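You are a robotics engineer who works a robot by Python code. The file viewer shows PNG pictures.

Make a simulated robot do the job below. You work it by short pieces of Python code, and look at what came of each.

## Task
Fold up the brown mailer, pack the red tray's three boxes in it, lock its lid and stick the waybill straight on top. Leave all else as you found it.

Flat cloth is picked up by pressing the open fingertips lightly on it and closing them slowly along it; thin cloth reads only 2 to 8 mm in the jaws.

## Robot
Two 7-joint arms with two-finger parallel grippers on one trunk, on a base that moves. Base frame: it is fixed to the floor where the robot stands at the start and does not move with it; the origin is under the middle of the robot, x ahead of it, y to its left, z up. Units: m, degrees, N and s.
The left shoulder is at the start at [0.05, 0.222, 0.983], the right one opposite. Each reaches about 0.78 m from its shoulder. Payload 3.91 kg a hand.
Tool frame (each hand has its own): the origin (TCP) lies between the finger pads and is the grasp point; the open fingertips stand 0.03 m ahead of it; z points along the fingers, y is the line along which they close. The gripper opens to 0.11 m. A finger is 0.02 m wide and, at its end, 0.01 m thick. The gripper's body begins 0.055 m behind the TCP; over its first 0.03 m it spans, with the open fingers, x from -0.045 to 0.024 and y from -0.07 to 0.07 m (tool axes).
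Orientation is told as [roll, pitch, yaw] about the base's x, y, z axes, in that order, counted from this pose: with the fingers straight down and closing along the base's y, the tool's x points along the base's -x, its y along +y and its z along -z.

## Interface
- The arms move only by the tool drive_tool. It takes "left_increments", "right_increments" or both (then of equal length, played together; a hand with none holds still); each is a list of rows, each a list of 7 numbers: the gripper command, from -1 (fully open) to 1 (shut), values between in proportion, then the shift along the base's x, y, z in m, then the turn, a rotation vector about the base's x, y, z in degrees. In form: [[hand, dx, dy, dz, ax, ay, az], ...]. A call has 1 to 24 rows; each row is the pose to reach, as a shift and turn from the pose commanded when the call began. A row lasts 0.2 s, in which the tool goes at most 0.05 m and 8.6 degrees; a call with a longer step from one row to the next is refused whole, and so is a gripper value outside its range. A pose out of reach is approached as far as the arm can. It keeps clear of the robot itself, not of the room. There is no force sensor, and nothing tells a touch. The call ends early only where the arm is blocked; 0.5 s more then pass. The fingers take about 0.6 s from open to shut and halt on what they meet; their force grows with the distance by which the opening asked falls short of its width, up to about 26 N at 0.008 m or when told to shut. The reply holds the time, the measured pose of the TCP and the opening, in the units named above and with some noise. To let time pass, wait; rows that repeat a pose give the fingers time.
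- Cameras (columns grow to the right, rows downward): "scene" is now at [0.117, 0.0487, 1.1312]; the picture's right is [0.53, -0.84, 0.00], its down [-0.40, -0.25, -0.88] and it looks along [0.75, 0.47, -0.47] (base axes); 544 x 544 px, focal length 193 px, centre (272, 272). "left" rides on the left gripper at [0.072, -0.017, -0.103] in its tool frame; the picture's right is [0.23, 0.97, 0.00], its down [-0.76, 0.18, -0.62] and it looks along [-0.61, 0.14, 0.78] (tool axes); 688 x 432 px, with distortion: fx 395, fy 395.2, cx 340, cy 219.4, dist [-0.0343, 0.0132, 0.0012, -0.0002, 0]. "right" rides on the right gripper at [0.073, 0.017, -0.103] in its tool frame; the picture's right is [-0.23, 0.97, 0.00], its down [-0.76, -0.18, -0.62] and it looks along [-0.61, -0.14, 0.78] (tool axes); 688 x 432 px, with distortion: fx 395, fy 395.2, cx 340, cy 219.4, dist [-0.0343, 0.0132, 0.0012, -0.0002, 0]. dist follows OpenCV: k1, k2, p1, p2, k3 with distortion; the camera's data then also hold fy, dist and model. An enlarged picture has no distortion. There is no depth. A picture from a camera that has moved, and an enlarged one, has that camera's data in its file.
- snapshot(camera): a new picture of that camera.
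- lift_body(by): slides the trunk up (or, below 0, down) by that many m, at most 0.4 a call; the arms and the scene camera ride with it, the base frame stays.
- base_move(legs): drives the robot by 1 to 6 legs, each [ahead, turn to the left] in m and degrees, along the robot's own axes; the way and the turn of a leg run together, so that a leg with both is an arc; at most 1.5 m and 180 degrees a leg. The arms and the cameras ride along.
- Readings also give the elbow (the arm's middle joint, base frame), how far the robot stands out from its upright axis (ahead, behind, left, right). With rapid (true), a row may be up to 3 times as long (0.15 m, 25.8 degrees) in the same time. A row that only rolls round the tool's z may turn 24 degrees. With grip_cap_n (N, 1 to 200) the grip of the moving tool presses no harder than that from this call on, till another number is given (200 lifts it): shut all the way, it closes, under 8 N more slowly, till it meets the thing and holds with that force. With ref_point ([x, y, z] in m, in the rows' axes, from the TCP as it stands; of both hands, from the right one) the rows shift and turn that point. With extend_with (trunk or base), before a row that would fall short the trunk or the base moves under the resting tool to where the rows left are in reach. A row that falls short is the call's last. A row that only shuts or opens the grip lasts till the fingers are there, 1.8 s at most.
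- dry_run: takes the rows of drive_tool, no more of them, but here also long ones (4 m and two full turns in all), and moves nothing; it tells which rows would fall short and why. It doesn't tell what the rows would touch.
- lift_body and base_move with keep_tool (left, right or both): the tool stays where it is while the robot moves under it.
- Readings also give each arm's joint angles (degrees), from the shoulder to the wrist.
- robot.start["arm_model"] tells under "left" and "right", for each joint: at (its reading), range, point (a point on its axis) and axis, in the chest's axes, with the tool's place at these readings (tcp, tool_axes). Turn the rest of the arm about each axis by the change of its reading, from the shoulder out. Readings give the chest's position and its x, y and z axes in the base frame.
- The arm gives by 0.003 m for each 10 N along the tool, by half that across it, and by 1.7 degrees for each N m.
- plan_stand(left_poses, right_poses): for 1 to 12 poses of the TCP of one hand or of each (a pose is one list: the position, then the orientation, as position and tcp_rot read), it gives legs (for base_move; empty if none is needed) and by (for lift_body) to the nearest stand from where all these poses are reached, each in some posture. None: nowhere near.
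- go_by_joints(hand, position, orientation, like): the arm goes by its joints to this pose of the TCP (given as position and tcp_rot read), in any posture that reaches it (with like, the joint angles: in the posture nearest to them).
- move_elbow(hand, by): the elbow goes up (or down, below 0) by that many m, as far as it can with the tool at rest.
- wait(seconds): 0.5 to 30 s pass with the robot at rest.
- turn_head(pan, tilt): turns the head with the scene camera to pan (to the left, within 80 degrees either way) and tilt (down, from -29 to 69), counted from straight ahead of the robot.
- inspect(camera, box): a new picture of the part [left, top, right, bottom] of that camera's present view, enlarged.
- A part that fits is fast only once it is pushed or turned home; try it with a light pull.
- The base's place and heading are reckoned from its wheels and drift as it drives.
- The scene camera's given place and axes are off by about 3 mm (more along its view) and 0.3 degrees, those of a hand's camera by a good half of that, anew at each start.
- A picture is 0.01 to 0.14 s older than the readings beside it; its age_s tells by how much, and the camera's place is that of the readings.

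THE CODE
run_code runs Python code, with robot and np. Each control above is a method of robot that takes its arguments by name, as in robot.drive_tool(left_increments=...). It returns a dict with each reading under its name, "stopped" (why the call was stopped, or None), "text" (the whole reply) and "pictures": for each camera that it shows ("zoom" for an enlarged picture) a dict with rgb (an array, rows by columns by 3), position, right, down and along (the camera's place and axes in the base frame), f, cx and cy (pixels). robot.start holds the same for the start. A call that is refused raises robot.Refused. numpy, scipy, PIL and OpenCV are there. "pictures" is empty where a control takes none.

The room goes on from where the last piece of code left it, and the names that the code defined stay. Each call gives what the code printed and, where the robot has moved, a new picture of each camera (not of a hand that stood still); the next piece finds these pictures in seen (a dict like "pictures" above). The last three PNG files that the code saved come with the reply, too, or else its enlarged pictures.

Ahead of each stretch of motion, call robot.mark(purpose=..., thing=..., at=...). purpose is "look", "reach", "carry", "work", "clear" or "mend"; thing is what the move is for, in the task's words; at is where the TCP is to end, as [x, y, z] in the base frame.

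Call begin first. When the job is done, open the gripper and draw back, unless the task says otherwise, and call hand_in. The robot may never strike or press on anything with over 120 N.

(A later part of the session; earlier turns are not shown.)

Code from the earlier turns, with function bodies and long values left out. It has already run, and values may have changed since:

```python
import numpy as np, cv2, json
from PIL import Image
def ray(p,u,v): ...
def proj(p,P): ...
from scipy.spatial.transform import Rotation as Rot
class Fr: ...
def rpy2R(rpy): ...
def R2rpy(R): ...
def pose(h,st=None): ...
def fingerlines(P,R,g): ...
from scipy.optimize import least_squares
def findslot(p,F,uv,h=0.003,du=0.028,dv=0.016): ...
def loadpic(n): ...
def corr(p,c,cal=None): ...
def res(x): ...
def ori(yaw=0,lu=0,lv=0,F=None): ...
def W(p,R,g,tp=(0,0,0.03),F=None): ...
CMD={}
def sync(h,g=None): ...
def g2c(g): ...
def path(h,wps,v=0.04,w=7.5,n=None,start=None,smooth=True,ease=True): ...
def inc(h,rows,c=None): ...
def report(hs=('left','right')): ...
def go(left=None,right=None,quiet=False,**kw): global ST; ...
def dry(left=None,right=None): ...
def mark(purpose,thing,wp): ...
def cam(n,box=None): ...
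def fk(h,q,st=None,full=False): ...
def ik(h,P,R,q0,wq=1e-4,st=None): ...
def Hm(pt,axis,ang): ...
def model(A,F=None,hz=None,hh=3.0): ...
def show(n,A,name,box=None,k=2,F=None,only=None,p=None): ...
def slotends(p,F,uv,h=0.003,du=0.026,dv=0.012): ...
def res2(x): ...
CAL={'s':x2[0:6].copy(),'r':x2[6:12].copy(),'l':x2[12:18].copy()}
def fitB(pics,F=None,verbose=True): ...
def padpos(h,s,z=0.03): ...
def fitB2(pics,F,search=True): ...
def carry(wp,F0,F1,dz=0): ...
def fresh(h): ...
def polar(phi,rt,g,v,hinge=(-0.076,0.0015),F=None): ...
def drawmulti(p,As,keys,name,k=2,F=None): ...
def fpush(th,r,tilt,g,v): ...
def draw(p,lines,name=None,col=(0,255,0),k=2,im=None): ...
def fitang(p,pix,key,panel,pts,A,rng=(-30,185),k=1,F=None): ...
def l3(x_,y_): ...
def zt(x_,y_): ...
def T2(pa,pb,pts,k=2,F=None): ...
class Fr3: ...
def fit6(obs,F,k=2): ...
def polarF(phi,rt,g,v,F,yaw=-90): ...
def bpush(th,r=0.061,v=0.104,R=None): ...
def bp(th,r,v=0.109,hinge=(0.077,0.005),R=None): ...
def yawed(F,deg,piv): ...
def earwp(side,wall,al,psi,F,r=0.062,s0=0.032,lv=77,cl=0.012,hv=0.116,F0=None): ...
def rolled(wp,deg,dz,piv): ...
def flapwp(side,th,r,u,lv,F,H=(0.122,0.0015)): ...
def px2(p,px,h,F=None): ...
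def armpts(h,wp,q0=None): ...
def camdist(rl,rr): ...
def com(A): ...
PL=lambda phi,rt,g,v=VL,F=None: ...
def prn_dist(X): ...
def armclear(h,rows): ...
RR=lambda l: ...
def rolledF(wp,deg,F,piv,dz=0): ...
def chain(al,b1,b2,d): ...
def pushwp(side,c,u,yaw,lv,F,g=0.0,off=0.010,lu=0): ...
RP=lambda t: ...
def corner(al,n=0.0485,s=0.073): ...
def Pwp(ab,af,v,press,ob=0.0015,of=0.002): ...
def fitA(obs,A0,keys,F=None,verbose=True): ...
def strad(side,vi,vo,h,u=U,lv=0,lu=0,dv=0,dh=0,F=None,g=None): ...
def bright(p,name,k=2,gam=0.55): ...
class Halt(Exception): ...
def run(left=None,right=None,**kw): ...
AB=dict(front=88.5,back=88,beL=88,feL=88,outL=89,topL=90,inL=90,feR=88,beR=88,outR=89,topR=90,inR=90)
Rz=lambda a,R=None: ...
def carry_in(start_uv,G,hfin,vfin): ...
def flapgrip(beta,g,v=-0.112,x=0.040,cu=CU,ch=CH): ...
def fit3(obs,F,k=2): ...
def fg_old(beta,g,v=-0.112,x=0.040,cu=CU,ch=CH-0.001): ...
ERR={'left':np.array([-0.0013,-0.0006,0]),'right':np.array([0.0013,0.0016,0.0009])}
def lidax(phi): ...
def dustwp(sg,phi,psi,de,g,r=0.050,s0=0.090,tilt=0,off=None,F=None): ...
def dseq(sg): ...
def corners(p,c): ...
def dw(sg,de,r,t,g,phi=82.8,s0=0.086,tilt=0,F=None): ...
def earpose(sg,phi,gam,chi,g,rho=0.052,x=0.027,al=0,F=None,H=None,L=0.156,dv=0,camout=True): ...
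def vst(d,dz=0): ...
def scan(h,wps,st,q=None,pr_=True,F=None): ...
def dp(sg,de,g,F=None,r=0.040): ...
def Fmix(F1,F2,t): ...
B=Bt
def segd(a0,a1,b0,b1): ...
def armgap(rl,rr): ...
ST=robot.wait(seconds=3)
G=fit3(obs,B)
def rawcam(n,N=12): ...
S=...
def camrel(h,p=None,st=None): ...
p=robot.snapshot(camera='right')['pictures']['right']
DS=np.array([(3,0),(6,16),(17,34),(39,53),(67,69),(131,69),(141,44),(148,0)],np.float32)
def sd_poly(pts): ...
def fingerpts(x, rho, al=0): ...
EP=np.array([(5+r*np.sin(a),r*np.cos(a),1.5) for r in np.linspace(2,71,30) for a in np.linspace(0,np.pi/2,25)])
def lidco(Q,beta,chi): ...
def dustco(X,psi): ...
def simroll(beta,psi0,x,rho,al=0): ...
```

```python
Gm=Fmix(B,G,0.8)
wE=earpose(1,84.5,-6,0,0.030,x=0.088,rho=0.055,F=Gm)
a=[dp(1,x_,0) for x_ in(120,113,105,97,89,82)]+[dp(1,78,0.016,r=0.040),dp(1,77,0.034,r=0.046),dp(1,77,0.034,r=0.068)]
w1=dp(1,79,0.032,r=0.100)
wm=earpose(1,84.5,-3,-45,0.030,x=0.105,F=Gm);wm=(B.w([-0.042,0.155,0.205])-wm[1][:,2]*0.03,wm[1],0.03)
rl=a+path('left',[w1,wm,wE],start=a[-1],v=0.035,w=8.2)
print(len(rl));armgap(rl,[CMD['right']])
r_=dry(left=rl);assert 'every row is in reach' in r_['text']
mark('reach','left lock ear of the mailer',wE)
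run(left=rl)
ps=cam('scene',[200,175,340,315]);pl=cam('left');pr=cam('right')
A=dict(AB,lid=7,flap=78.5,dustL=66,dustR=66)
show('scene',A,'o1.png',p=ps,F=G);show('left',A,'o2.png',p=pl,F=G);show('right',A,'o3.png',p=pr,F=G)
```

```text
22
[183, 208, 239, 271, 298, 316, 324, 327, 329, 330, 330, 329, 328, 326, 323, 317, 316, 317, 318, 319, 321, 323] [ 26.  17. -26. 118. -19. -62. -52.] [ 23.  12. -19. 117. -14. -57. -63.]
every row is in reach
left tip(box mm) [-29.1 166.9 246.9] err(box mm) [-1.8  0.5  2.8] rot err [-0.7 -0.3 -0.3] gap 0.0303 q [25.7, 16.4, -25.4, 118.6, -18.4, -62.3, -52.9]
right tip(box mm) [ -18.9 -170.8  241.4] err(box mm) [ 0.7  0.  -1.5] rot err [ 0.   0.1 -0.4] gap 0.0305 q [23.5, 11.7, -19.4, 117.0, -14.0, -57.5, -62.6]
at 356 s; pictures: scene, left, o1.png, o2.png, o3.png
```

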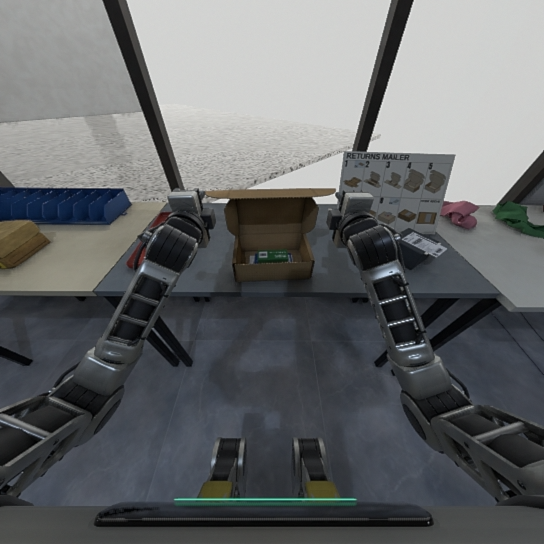

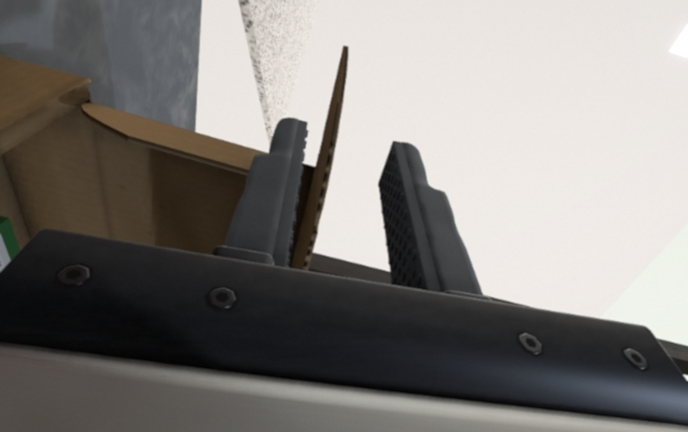

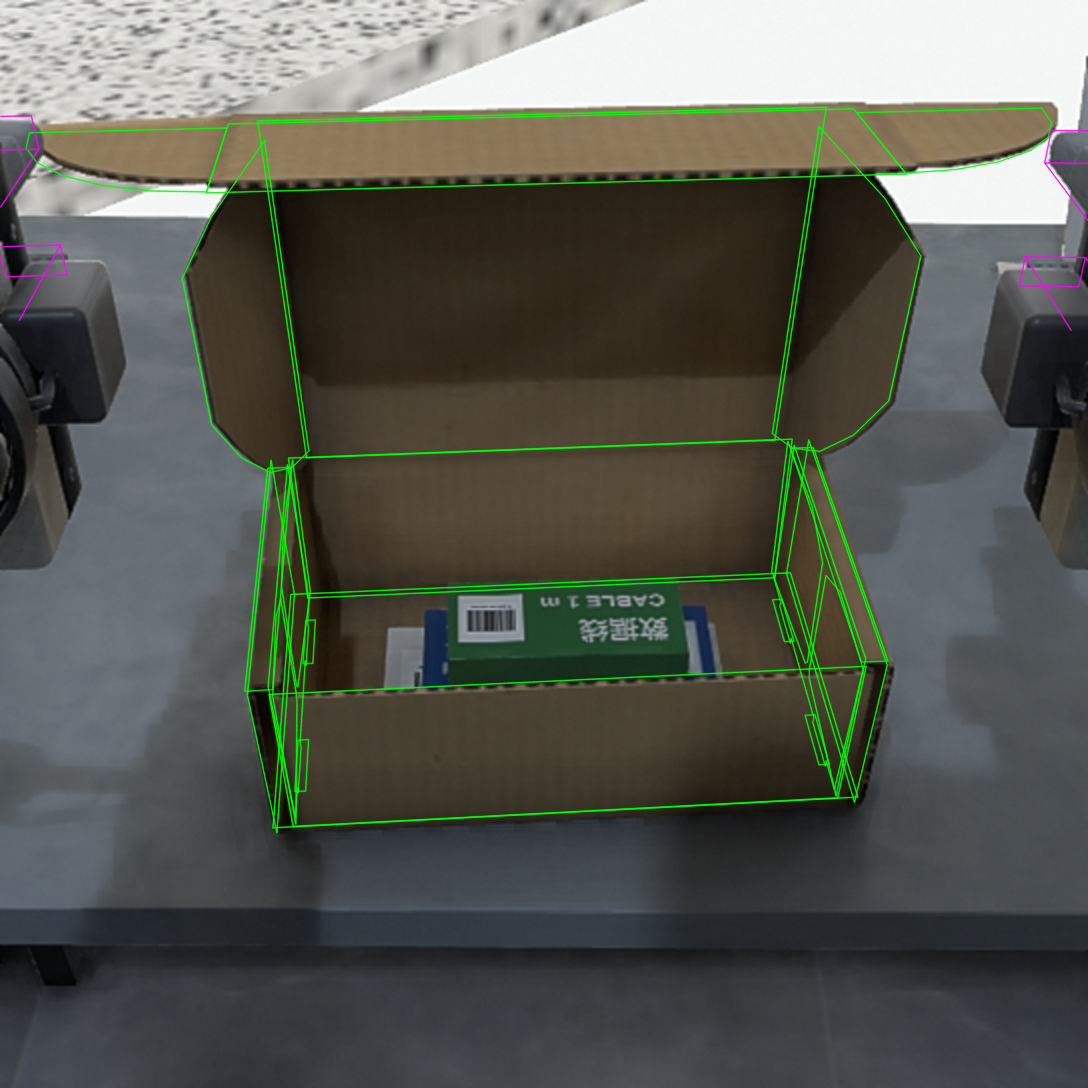

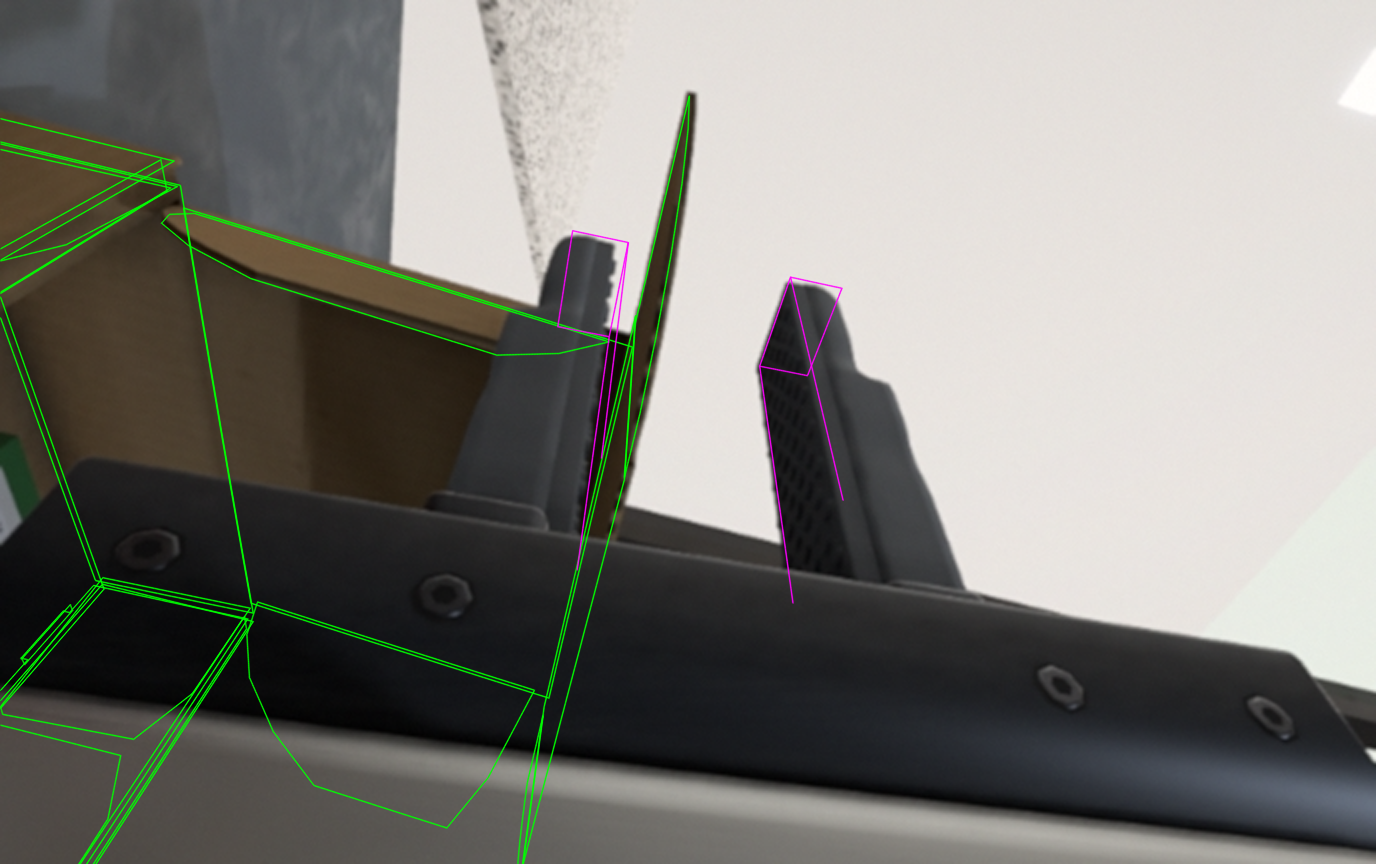

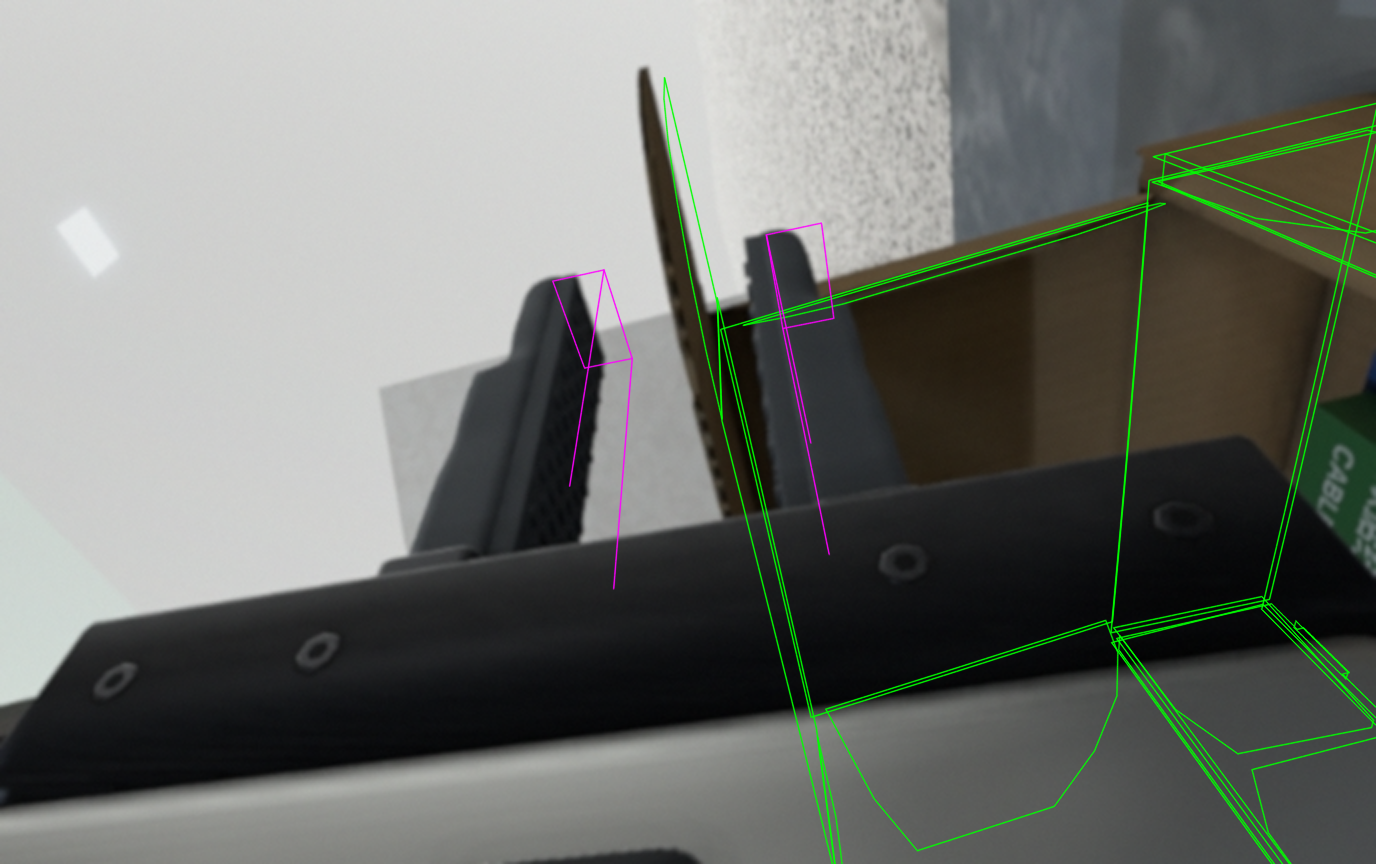

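```python
MNT={'left':np.array([0.072,-0.017,-0.103]),'right':np.array([0.073,0.017,-0.103])}
BP={}
def hcam(h,box=None):
    p=robot.inspect(camera=h,box=box)['pictures']['zoom'] if box else robot.snapshot(camera=h)['pictures'][h]
    p0=p if not box else robot.snapshot(camera=h)['pictures'][h]
    P,R=pose(h);Pf,Rf=fk(h,ST[h+'_joint angles'])
    R=Rot.from_matrix([R,Rf]).mean().as_matrix()
    Pb=0.25*P+0.25*(np.array(p0['position'])-R@MNT[h])+0.5*Pf
    BP[h]=(Pb,R);q=dict(p);q['position']=Pb+R@MNT[h]
    if box:
        A0=np.stack([p0['right'],p0['down'],p0['along']],1);A1=np.stack([p['right'],p['down'],p['along']],1)
        c=CAL[h[0]];q['position']=q['position']+A0@c[:3];A2=A0@Rot.from_rotvec(c[3:]).as_matrix()@np.linalg.inv(A0)@A1
        q['right'],q['down'],q['along']=A2.T;return q
    return corr(q,h[0])
def show2(p,A,name,F=None,only=None,k=2,gam=None,L=None):
    M=model(A,F);im=None
    if gam: im=bright(p,name,k,gam)
    im=draw(p,[v for kk,v in M.items() if only is None or kk in only],k=k,im=im)
    for h in BP: im=draw(p,fingerlines(*BP[h],ST[h+'_finger_gap']),col=(255,0,255),k=k,im=im)
    Image.fromarray(im).save(name)
pl=hcam('left');pr=hcam('right')
for h in BP: print(h,((BP[h][0]-pose(h)[0])@B.R*1000).round(1),((BP[h][0]-CMD[h][0])@B.R*1000).round(1))
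ps=cam('scene',[205,175,340,310])
bright(ps,'o1.png',gam=0.7)
show2(pl,A,'o2.png',F=G,only=[],gam=0.6);show2(pr,A,'o3.png',F=G,only=[],gam=0.6)
```

```text
left [-0.2  0.2 -0.2] [-2.   0.7  2.5]
right [0.2 0.4 1.5] [ 0.9  0.4 -0. ]
at 356 s; pictures: o1.png, o2.png, o3.png
```

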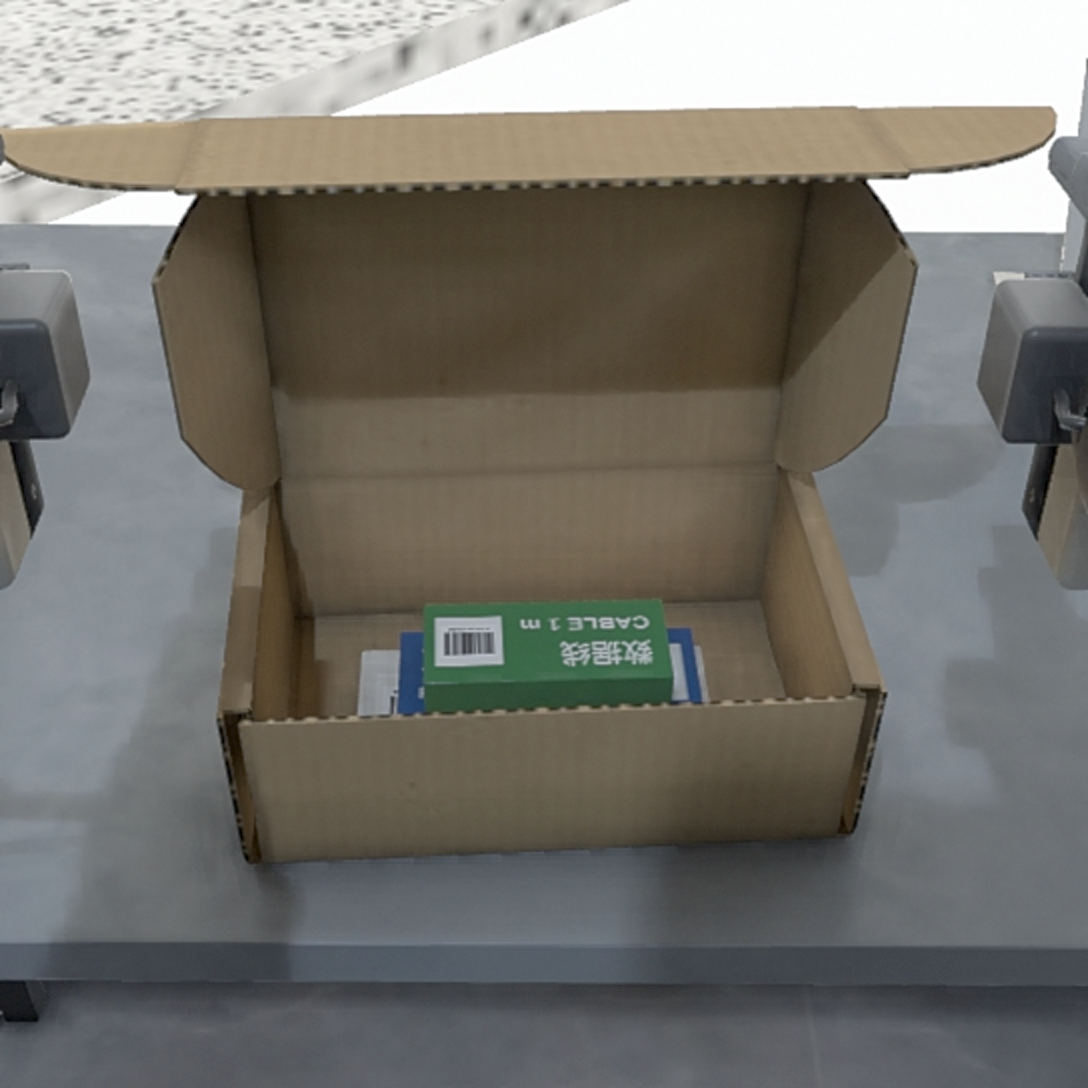

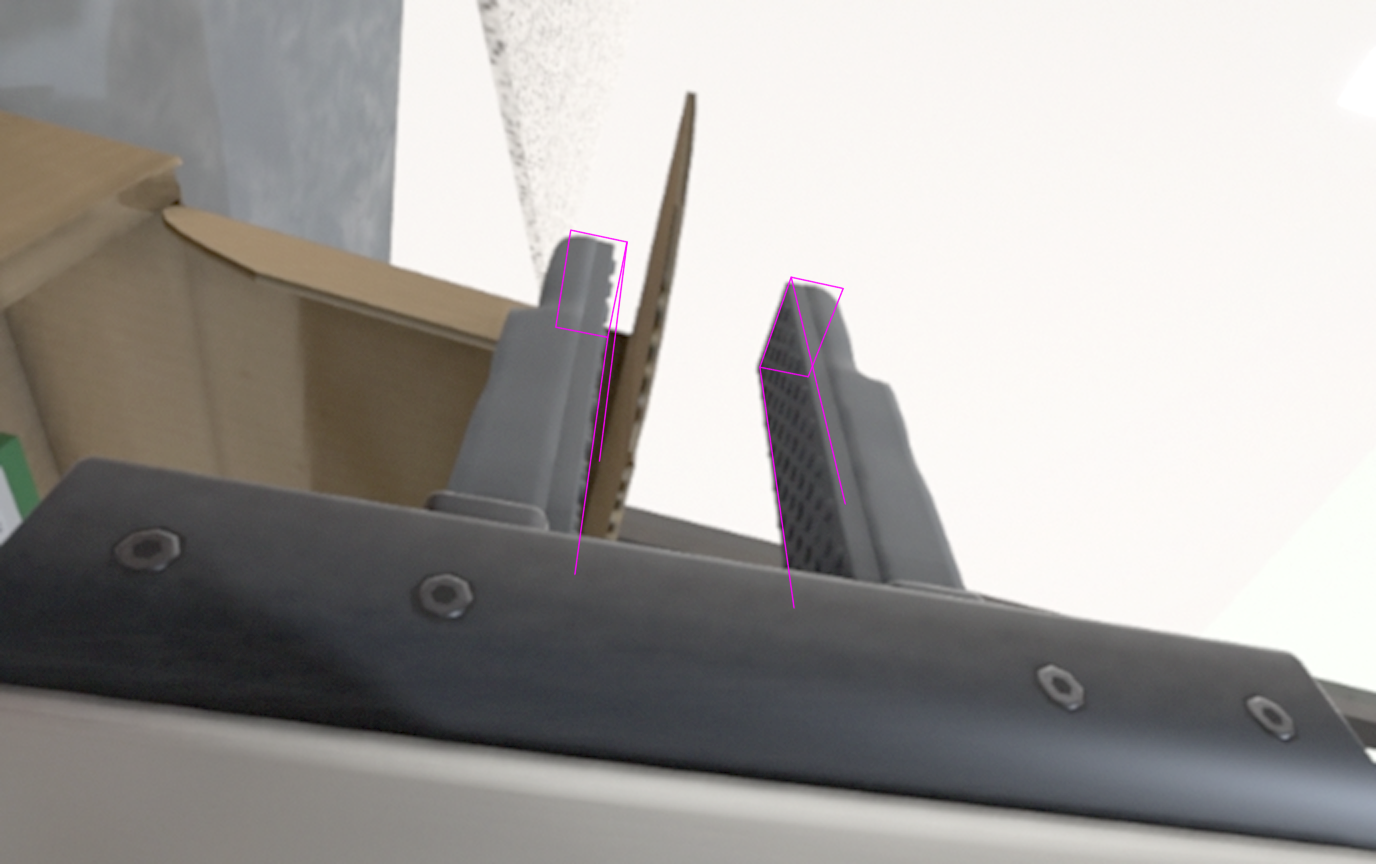

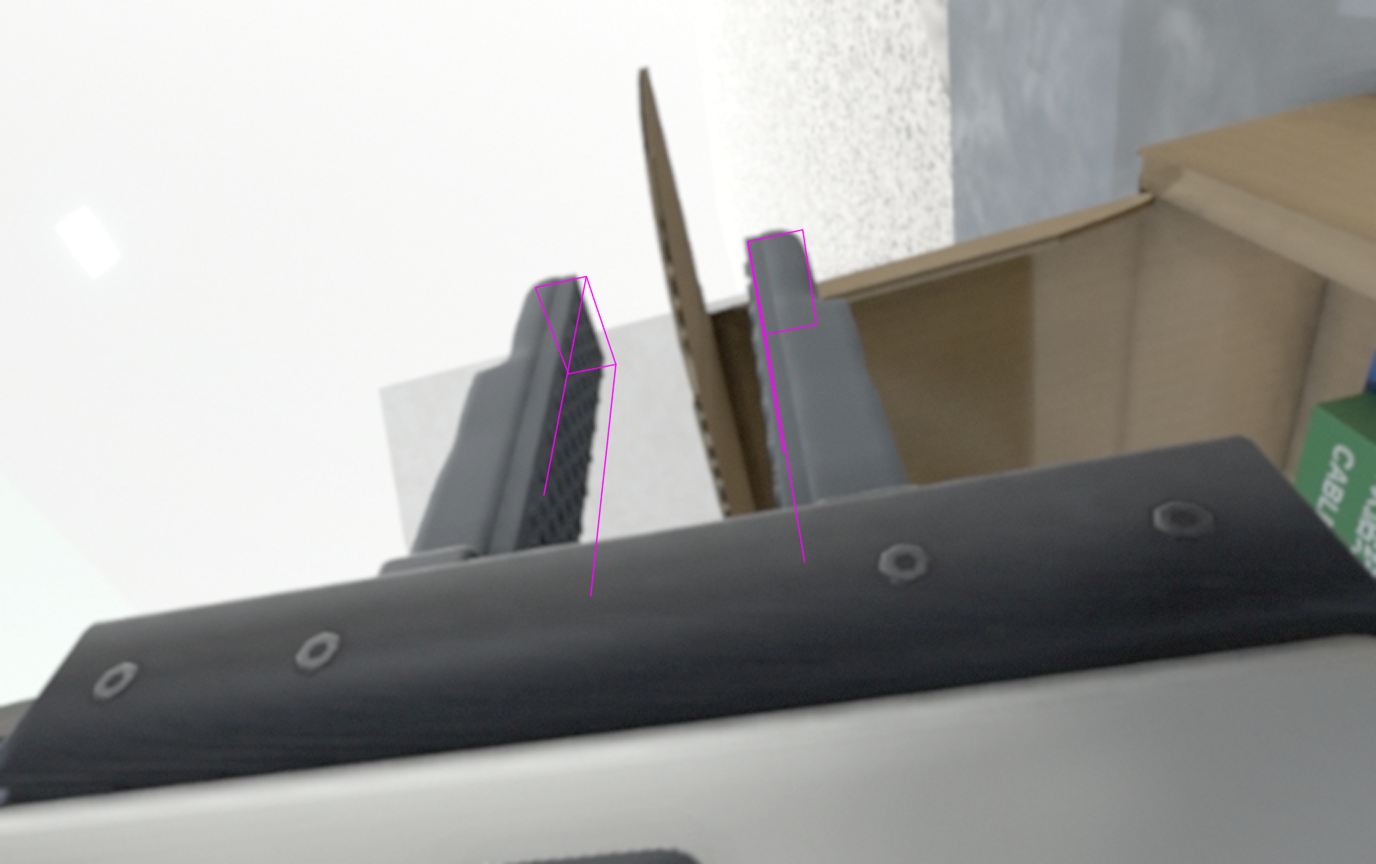

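```python
def fitall(obs,F,A0,keys,dL=False,prior=None):
    """obs: (pic,panel or None,point mm,px2x,weight)"""
    def mk(y): return Fr3(F.o+F.R@np.array([y[0],y[1],0])/1000,F.R@Rot.from_euler('z',y[2],degrees=True).as_matrix())
    def f(y):
        G_=mk(y);A_=dict(A0);A_.update(zip(keys,y[3:3+len(keys)]));model(A_,G_);out=[]
        for p,pan,Q,px,w in obs:
            X=np.array(Q,float) if pan is None else (model.T[pan]@np.r_[Q,1])[:3]
            if dL and pan in('flap','lockL','lockR'): X=X+model.T['lid'][:3,0]*y[-1]
            X=G_.w(X/1000);d=np.linalg.norm(X-p['position'])
            out+=list((proj(p,X)[0]-((np.array(px)+.5)/2-.5))/p['f']*d*1000*w)
        return np.array(out)
    s=least_squares(f,np.r_[0,0,0,[float(A0.get(k,0)) for k in keys],[0.]*dL]);y=s.x
    for o,r_ in zip(obs,s.fun.reshape(-1,2)): print('   ',o[1],o[2],(r_/o[4]).round(1))
    A_=dict(A0);A_.update(zip(keys,y[3:3+len(keys)].round(1)));print('shift',y[:3].round(2),{k:float(A_[k]) for k in keys},'dL',y[-1].round(1) if dL else 0)
    return mk(y),A_
obs=[(ps,None,(-77.5,124,78.5),(218,717),1),(ps,None,(-77.5,-124,78.5),(887,695),1),(ps,None,(-77.5,123.5,1.5),(248,862),1),(ps,None,(-77.5,-123.5,1.5),(853,832),1),
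(ps,None,(74.5,110,3),(299,616),.5),(ps,None,(74.5,-110,3),(763,597),.5),
(ps,'flap',(387,117,0),(175,187),1),(ps,'flap',(387,-117,0),(909,173),1),(ps,'flap',(310,117,0),(192,119),.7),(ps,'flap',(310,-117,0),(857,106),.7),(ps,'lockR',(315,-188,0),(1053,107),1),
(ps,'dustL',(285,175,0),(153,283),.5),(ps,'dustR',(285,-175,0),(917,263),.5),
(pl,'lockL',(315,188,1.5),(691,93),1),(pl,None,(77.5,124,78.5),(181,158),1),(pr,'lockR',(315,-188,1.5),(644,68),1),(pr,None,(77.5,-124,78.5),(1138,149),1)]
G2,A=fitall(obs,G,A,['lid','flap','dustL','dustR'],dL=True)
G2,A=fitall(obs,G,A,['lid','flap','dustL','dustR','lockL','lockR'],dL=False)
```

```text
None (-77.5, 124, 78.5) [-1.7 -0.4]
    None (-77.5, -124, 78.5) [ 0.4 -2.6]
    None (-77.5, 123.5, 1.5) [-2.4 -1.4]
    None (-77.5, -123.5, 1.5) [ 0.9 -0.7]
    None (74.5, 110, 3) [-3.2 -1.2]
    None (74.5, -110, 3) [-1.7 -0.6]
    flap (387, 117, 0) [0.9 0.4]
    flap (387, -117, 0) [-0.9 -0.6]
    flap (310, 117, 0) [ 3.9 -0.3]
    flap (310, -117, 0) [-1.7 -0.4]
    lockR (315, -188, 0) [-1.7 -0.9]
    dustL (285, 175, 0) [-0.4  1.7]
    dustR (285, -175, 0) [0.6 2. ]
    lockL (315, 188, 1.5) [0.6 3.1]
    None (77.5, 124, 78.5) [-1.9  0.4]
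    lockR (315, -188, 1.5) [2.  1.2]
    None (77.5, -124, 78.5) [ 4.  -2.3]
shift [ 1.47 -1.88 -0.49] {'lid': 7.6, 'flap': 77.8, 'dustL': 67.7, 'dustR': 68.9} dL 0.1
    None (-77.5, 124, 78.5) [-1.7 -0.4]
    None (-77.5, -124, 78.5) [ 0.3 -2.5]
    None (-77.5, 123.5, 1.5) [-2.4 -1.4]
    None (-77.5, -123.5, 1.5) [ 0.9 -0.7]
    None (74.5, 110, 3) [-3.2 -1.3]
    None (74.5, -110, 3) [-1.6 -0.6]
    flap (387, 117, 0) [0.9 0.3]
    flap (387, -117, 0) [-0.9 -0.5]
    flap (310, 117, 0) [ 3.9 -0.2]
    flap (310, -117, 0) [-1.7 -0.3]
    lockR (315, -188, 0) [-1.6 -1.3]
    dustL (285, 175, 0) [-0.4  1.7]
    dustR (285, -175, 0) [0.6 2.1]
    lockL (315, 188, 1.5) [-0.6  2.8]
    None (77.5, 124, 78.5) [-1.9  0.4]
    lockR (315, -188, 1.5) [1.5 1.3]
    None (77.5, -124, 78.5) [ 4.  -2.3]
shift [ 1.45 -1.87 -0.51] {'lid': 7.6, 'flap': 77.7, 'dustL': 67.7, 'dustR': 68.9, 'lockL': 0.9, 'lockR': -0.4} dL 0
at 356 s; pictures: none, as the robot has not moved
```

```python
B=Fr3(G2.w([0,0.001,0]),G2.R);PHI=84.4;GAM=-6.7
ERR['left']=np.array([-0.0015,0.0002,0.0015]);ERR['right']=np.array([0.0009,0.0006,0.0])
RHO,XP=0.055,0.025
def ep(sg,phi,gam,chi,g,x=XP,**k): return earpose(sg,phi,gam,chi,g,rho=RHO,x=x,**k)
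rl=path('left',[ep(1,PHI,GAM,0,0.028,x=0.068),ep(1,PHI,GAM,0,0.020)],v=0.02,n=5)
rr=path('right',[ep(-1,PHI,GAM,0,0.028,x=0.068),ep(-1,PHI,GAM,0,0.020)],v=0.02,n=5)
r_=dry(left=rl,right=rr);assert 'every row is in reach' in r_['text']
mark('reach','lock ears of the mailer',rr[-1])
run(left=rl,right=rr)
pl=hcam('left');pr=hcam('right');ps=cam('scene',[195,165,350,320])
for h in BP: print(h,((BP[h][0]-CMD[h][0])@B.R*1000).round(1))
A.update(lockL=0,lockR=0)
show2(ps,A,'o1.png',gam=0.7);show2(pl,A,'o2.png',gam=0.6,only=['lockL','flap','lid','outL']);show2(pr,A,'o3.png',gam=0.6,only=['lockR','flap','lid','outR'])
```

```text
every row is in reach
left tip(box mm) [ 39.7 170.4 237.6] err(box mm) [-0.5 -1.   1. ] rot err [-0.5 -0.7 -0.6] gap 0.0193 q [33.5, 13.9, -25.6, 102.1, -17.5, -54.1, -51.6]
right tip(box mm) [  39.  -171.3  236.8] err(box mm) [ 1.3  1.5 -1. ] rot err [-0.  -0.1 -0.3] gap 0.0201 q [34.8, 13.8, -19.7, 97.3, -3.7, -46.3, -64.8]
left [-0.1 -0.5  0.3]
right [ 1.4  0.4 -0.3]
at 357 s; pictures: scene, right, left, o1.png, o2.png, o3.png
```

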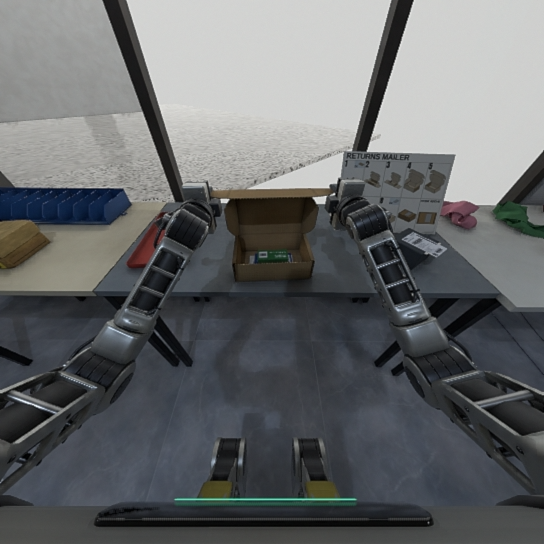

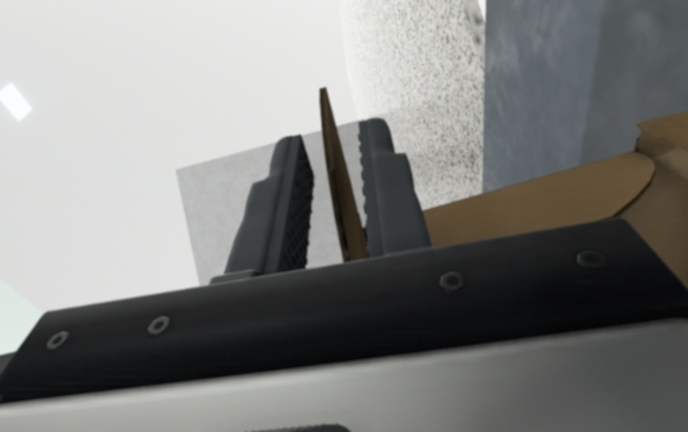

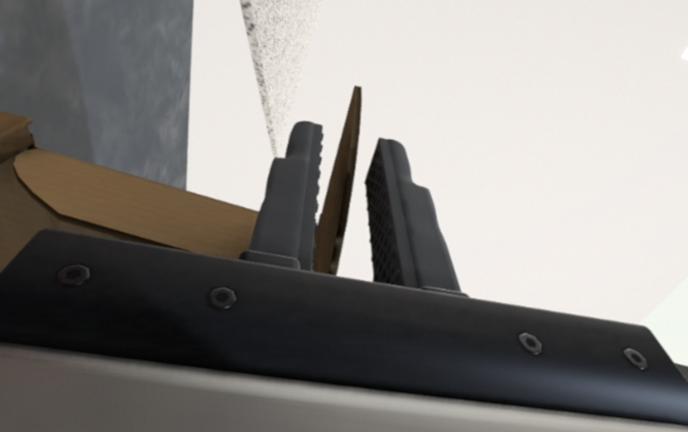

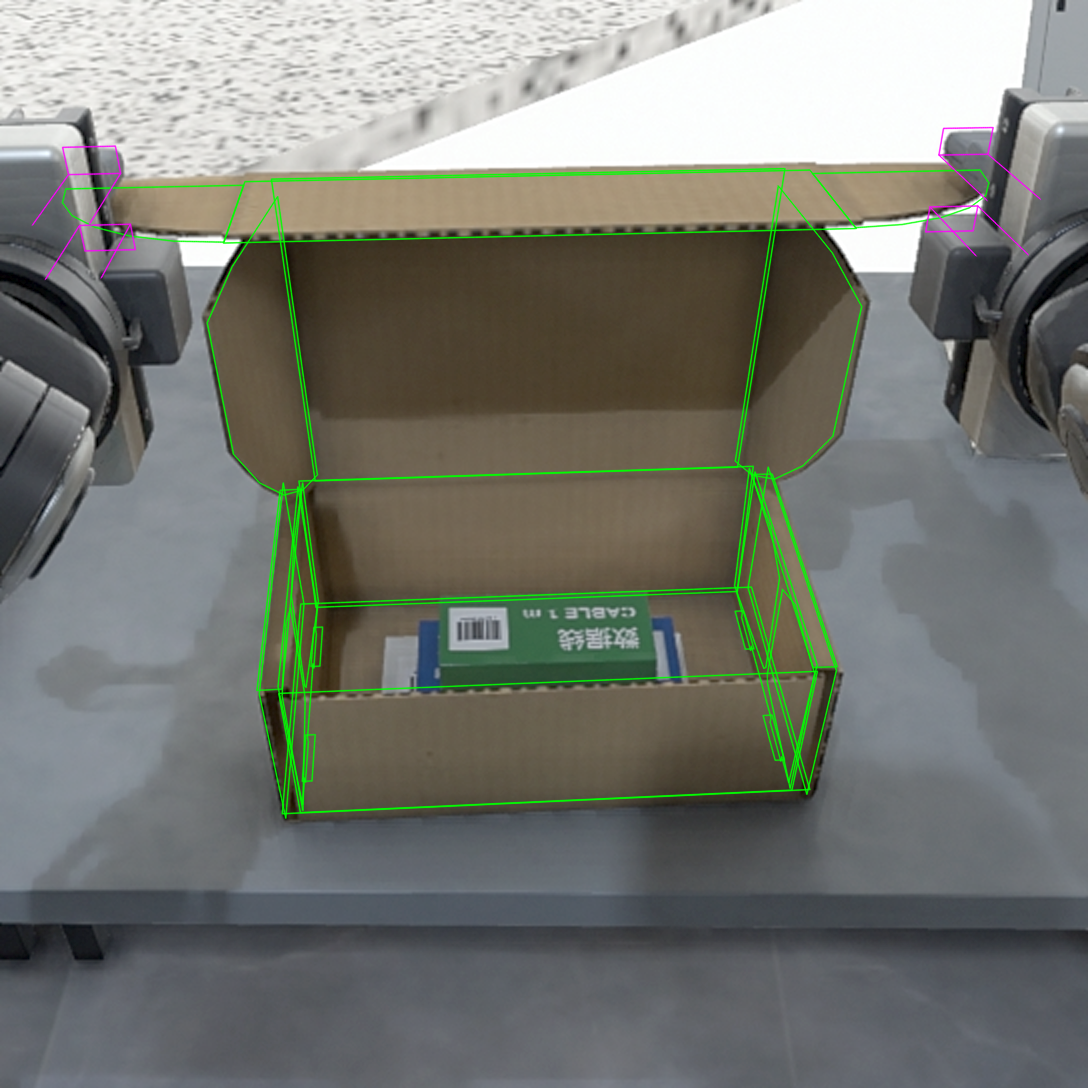

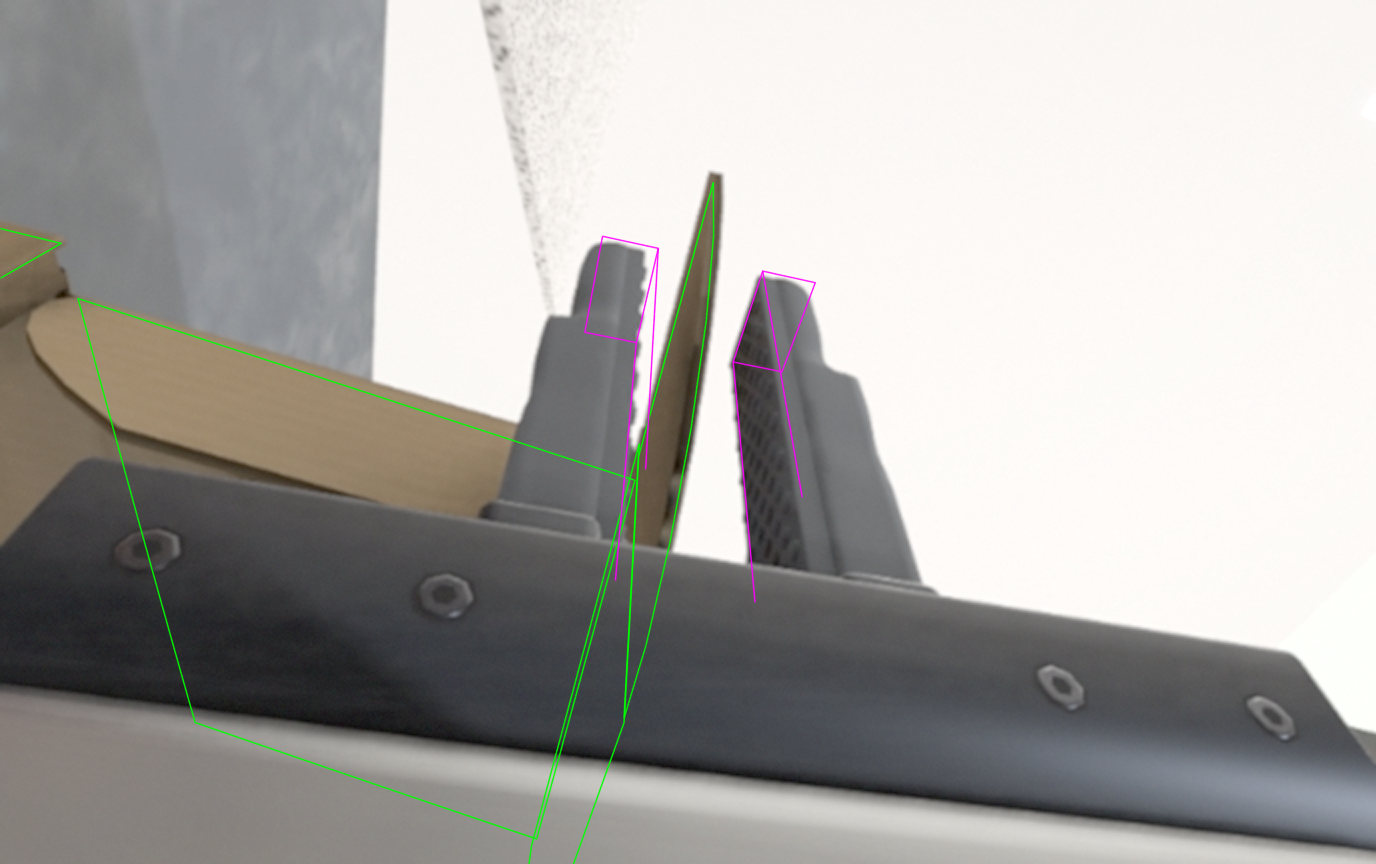

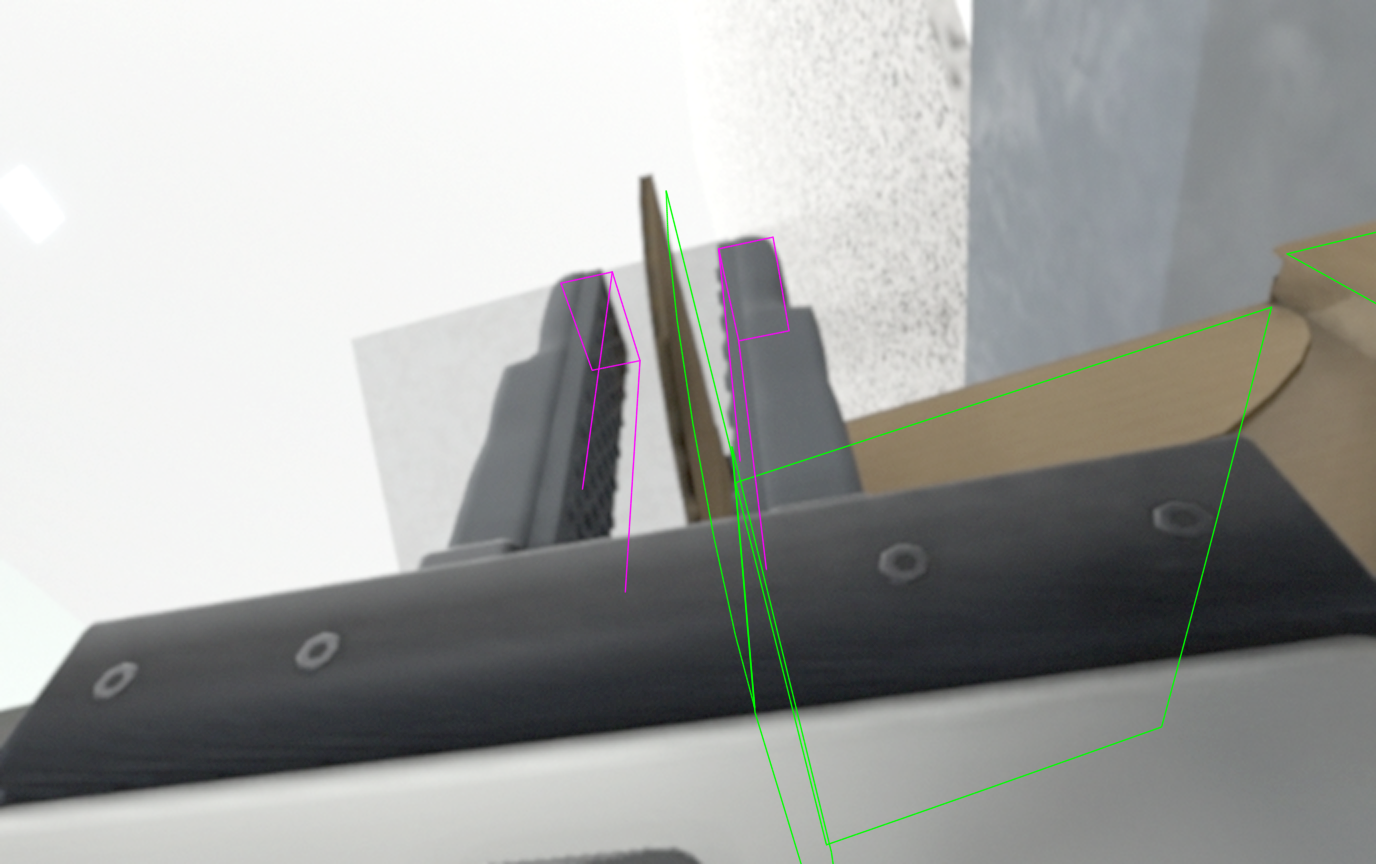

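```python
def toolray(h,p,px):
    o,d=ray(p,(px[0]+.5)/2-.5,(px[1]+.5)/2-.5);P,R=BP[h];return (o-P)@R*1000,d@R
def atz(h,p,px,z):
    o,d=toolray(h,p,px);return (o+d*(z-o[2])/d[2]).round(1)
print('L tip',[atz('left',pl,(716,173),z) for z in(48,50,52)],'finger corners',atz('left',pl,(762,273),30),atz('left',pl,(733,362),30),atz('left',pl,(645,249),30))
print('R tip',[atz('right',pr,(646,176),z) for z in(48,50,52)],'finger corners',atz('right',pr,(603,270),30),atz('right',pr,(628,357),30),atz('right',pr,(718,245),30))
T2(obs[-4][0],pl,{'L':((691,93),(716,173))});T2(obs[-2][0],pr,{'R':((644,68),(646,176))})
T2(obs[0][0],pr,{'R':((1053,109),(646,176))});T2(obs[0][0],obs[-2][0],{'R':((1053,109),(644,68))})
model(A);print([(model.T[k]@np.array([315,s*188,1.5,1]))[:3].round(1) for k,s in(('lockL',1),('lockR',-1))])
zl=hcam('left',[280,50,440,210]);zr=hcam('right',[250,50,410,210]);bright(zl,'o1.png',gam=0.6);bright(zr,'o2.png',gam=0.6);print(zl['rgb'].shape)
zs=cam('scene',[205,175,340,215]);print(zs['rgb'].shape);bright(zs,'o3.png',gam=0.7)
```

```text
L tip [array([19.2, -0.8, 48. ]), array([18.6, -0.5, 50. ]), array([17.9, -0.3, 52. ])] finger corners [ 9.5  9.7 30. ] [-10.1   9.7  30. ] [  9.3 -11.8  30. ]
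R tip [array([19.7, -1.5, 48. ]), array([19. , -1.7, 50. ]), array([18.3, -2. , 52. ])] finger corners [ 10.7 -11.6  30. ] [ -8.8 -12.1  30. ] [10.6 10.1 30. ]
L [ 62.8 188.4 234.1] 0.0
R [  65.1 -189.5  236.8] 0.1
R [  58.8 -191.2  236.1] 0.8
R [  56.9 -190.4  236.5] 0.4
[array([ 58.5, 188. , 235.3]), array([  58.5, -188. ,  235.3])]
(433, 688, 3)
(544, 544, 3)
at 357 s; pictures: o1.png, o2.png, o3.png
```

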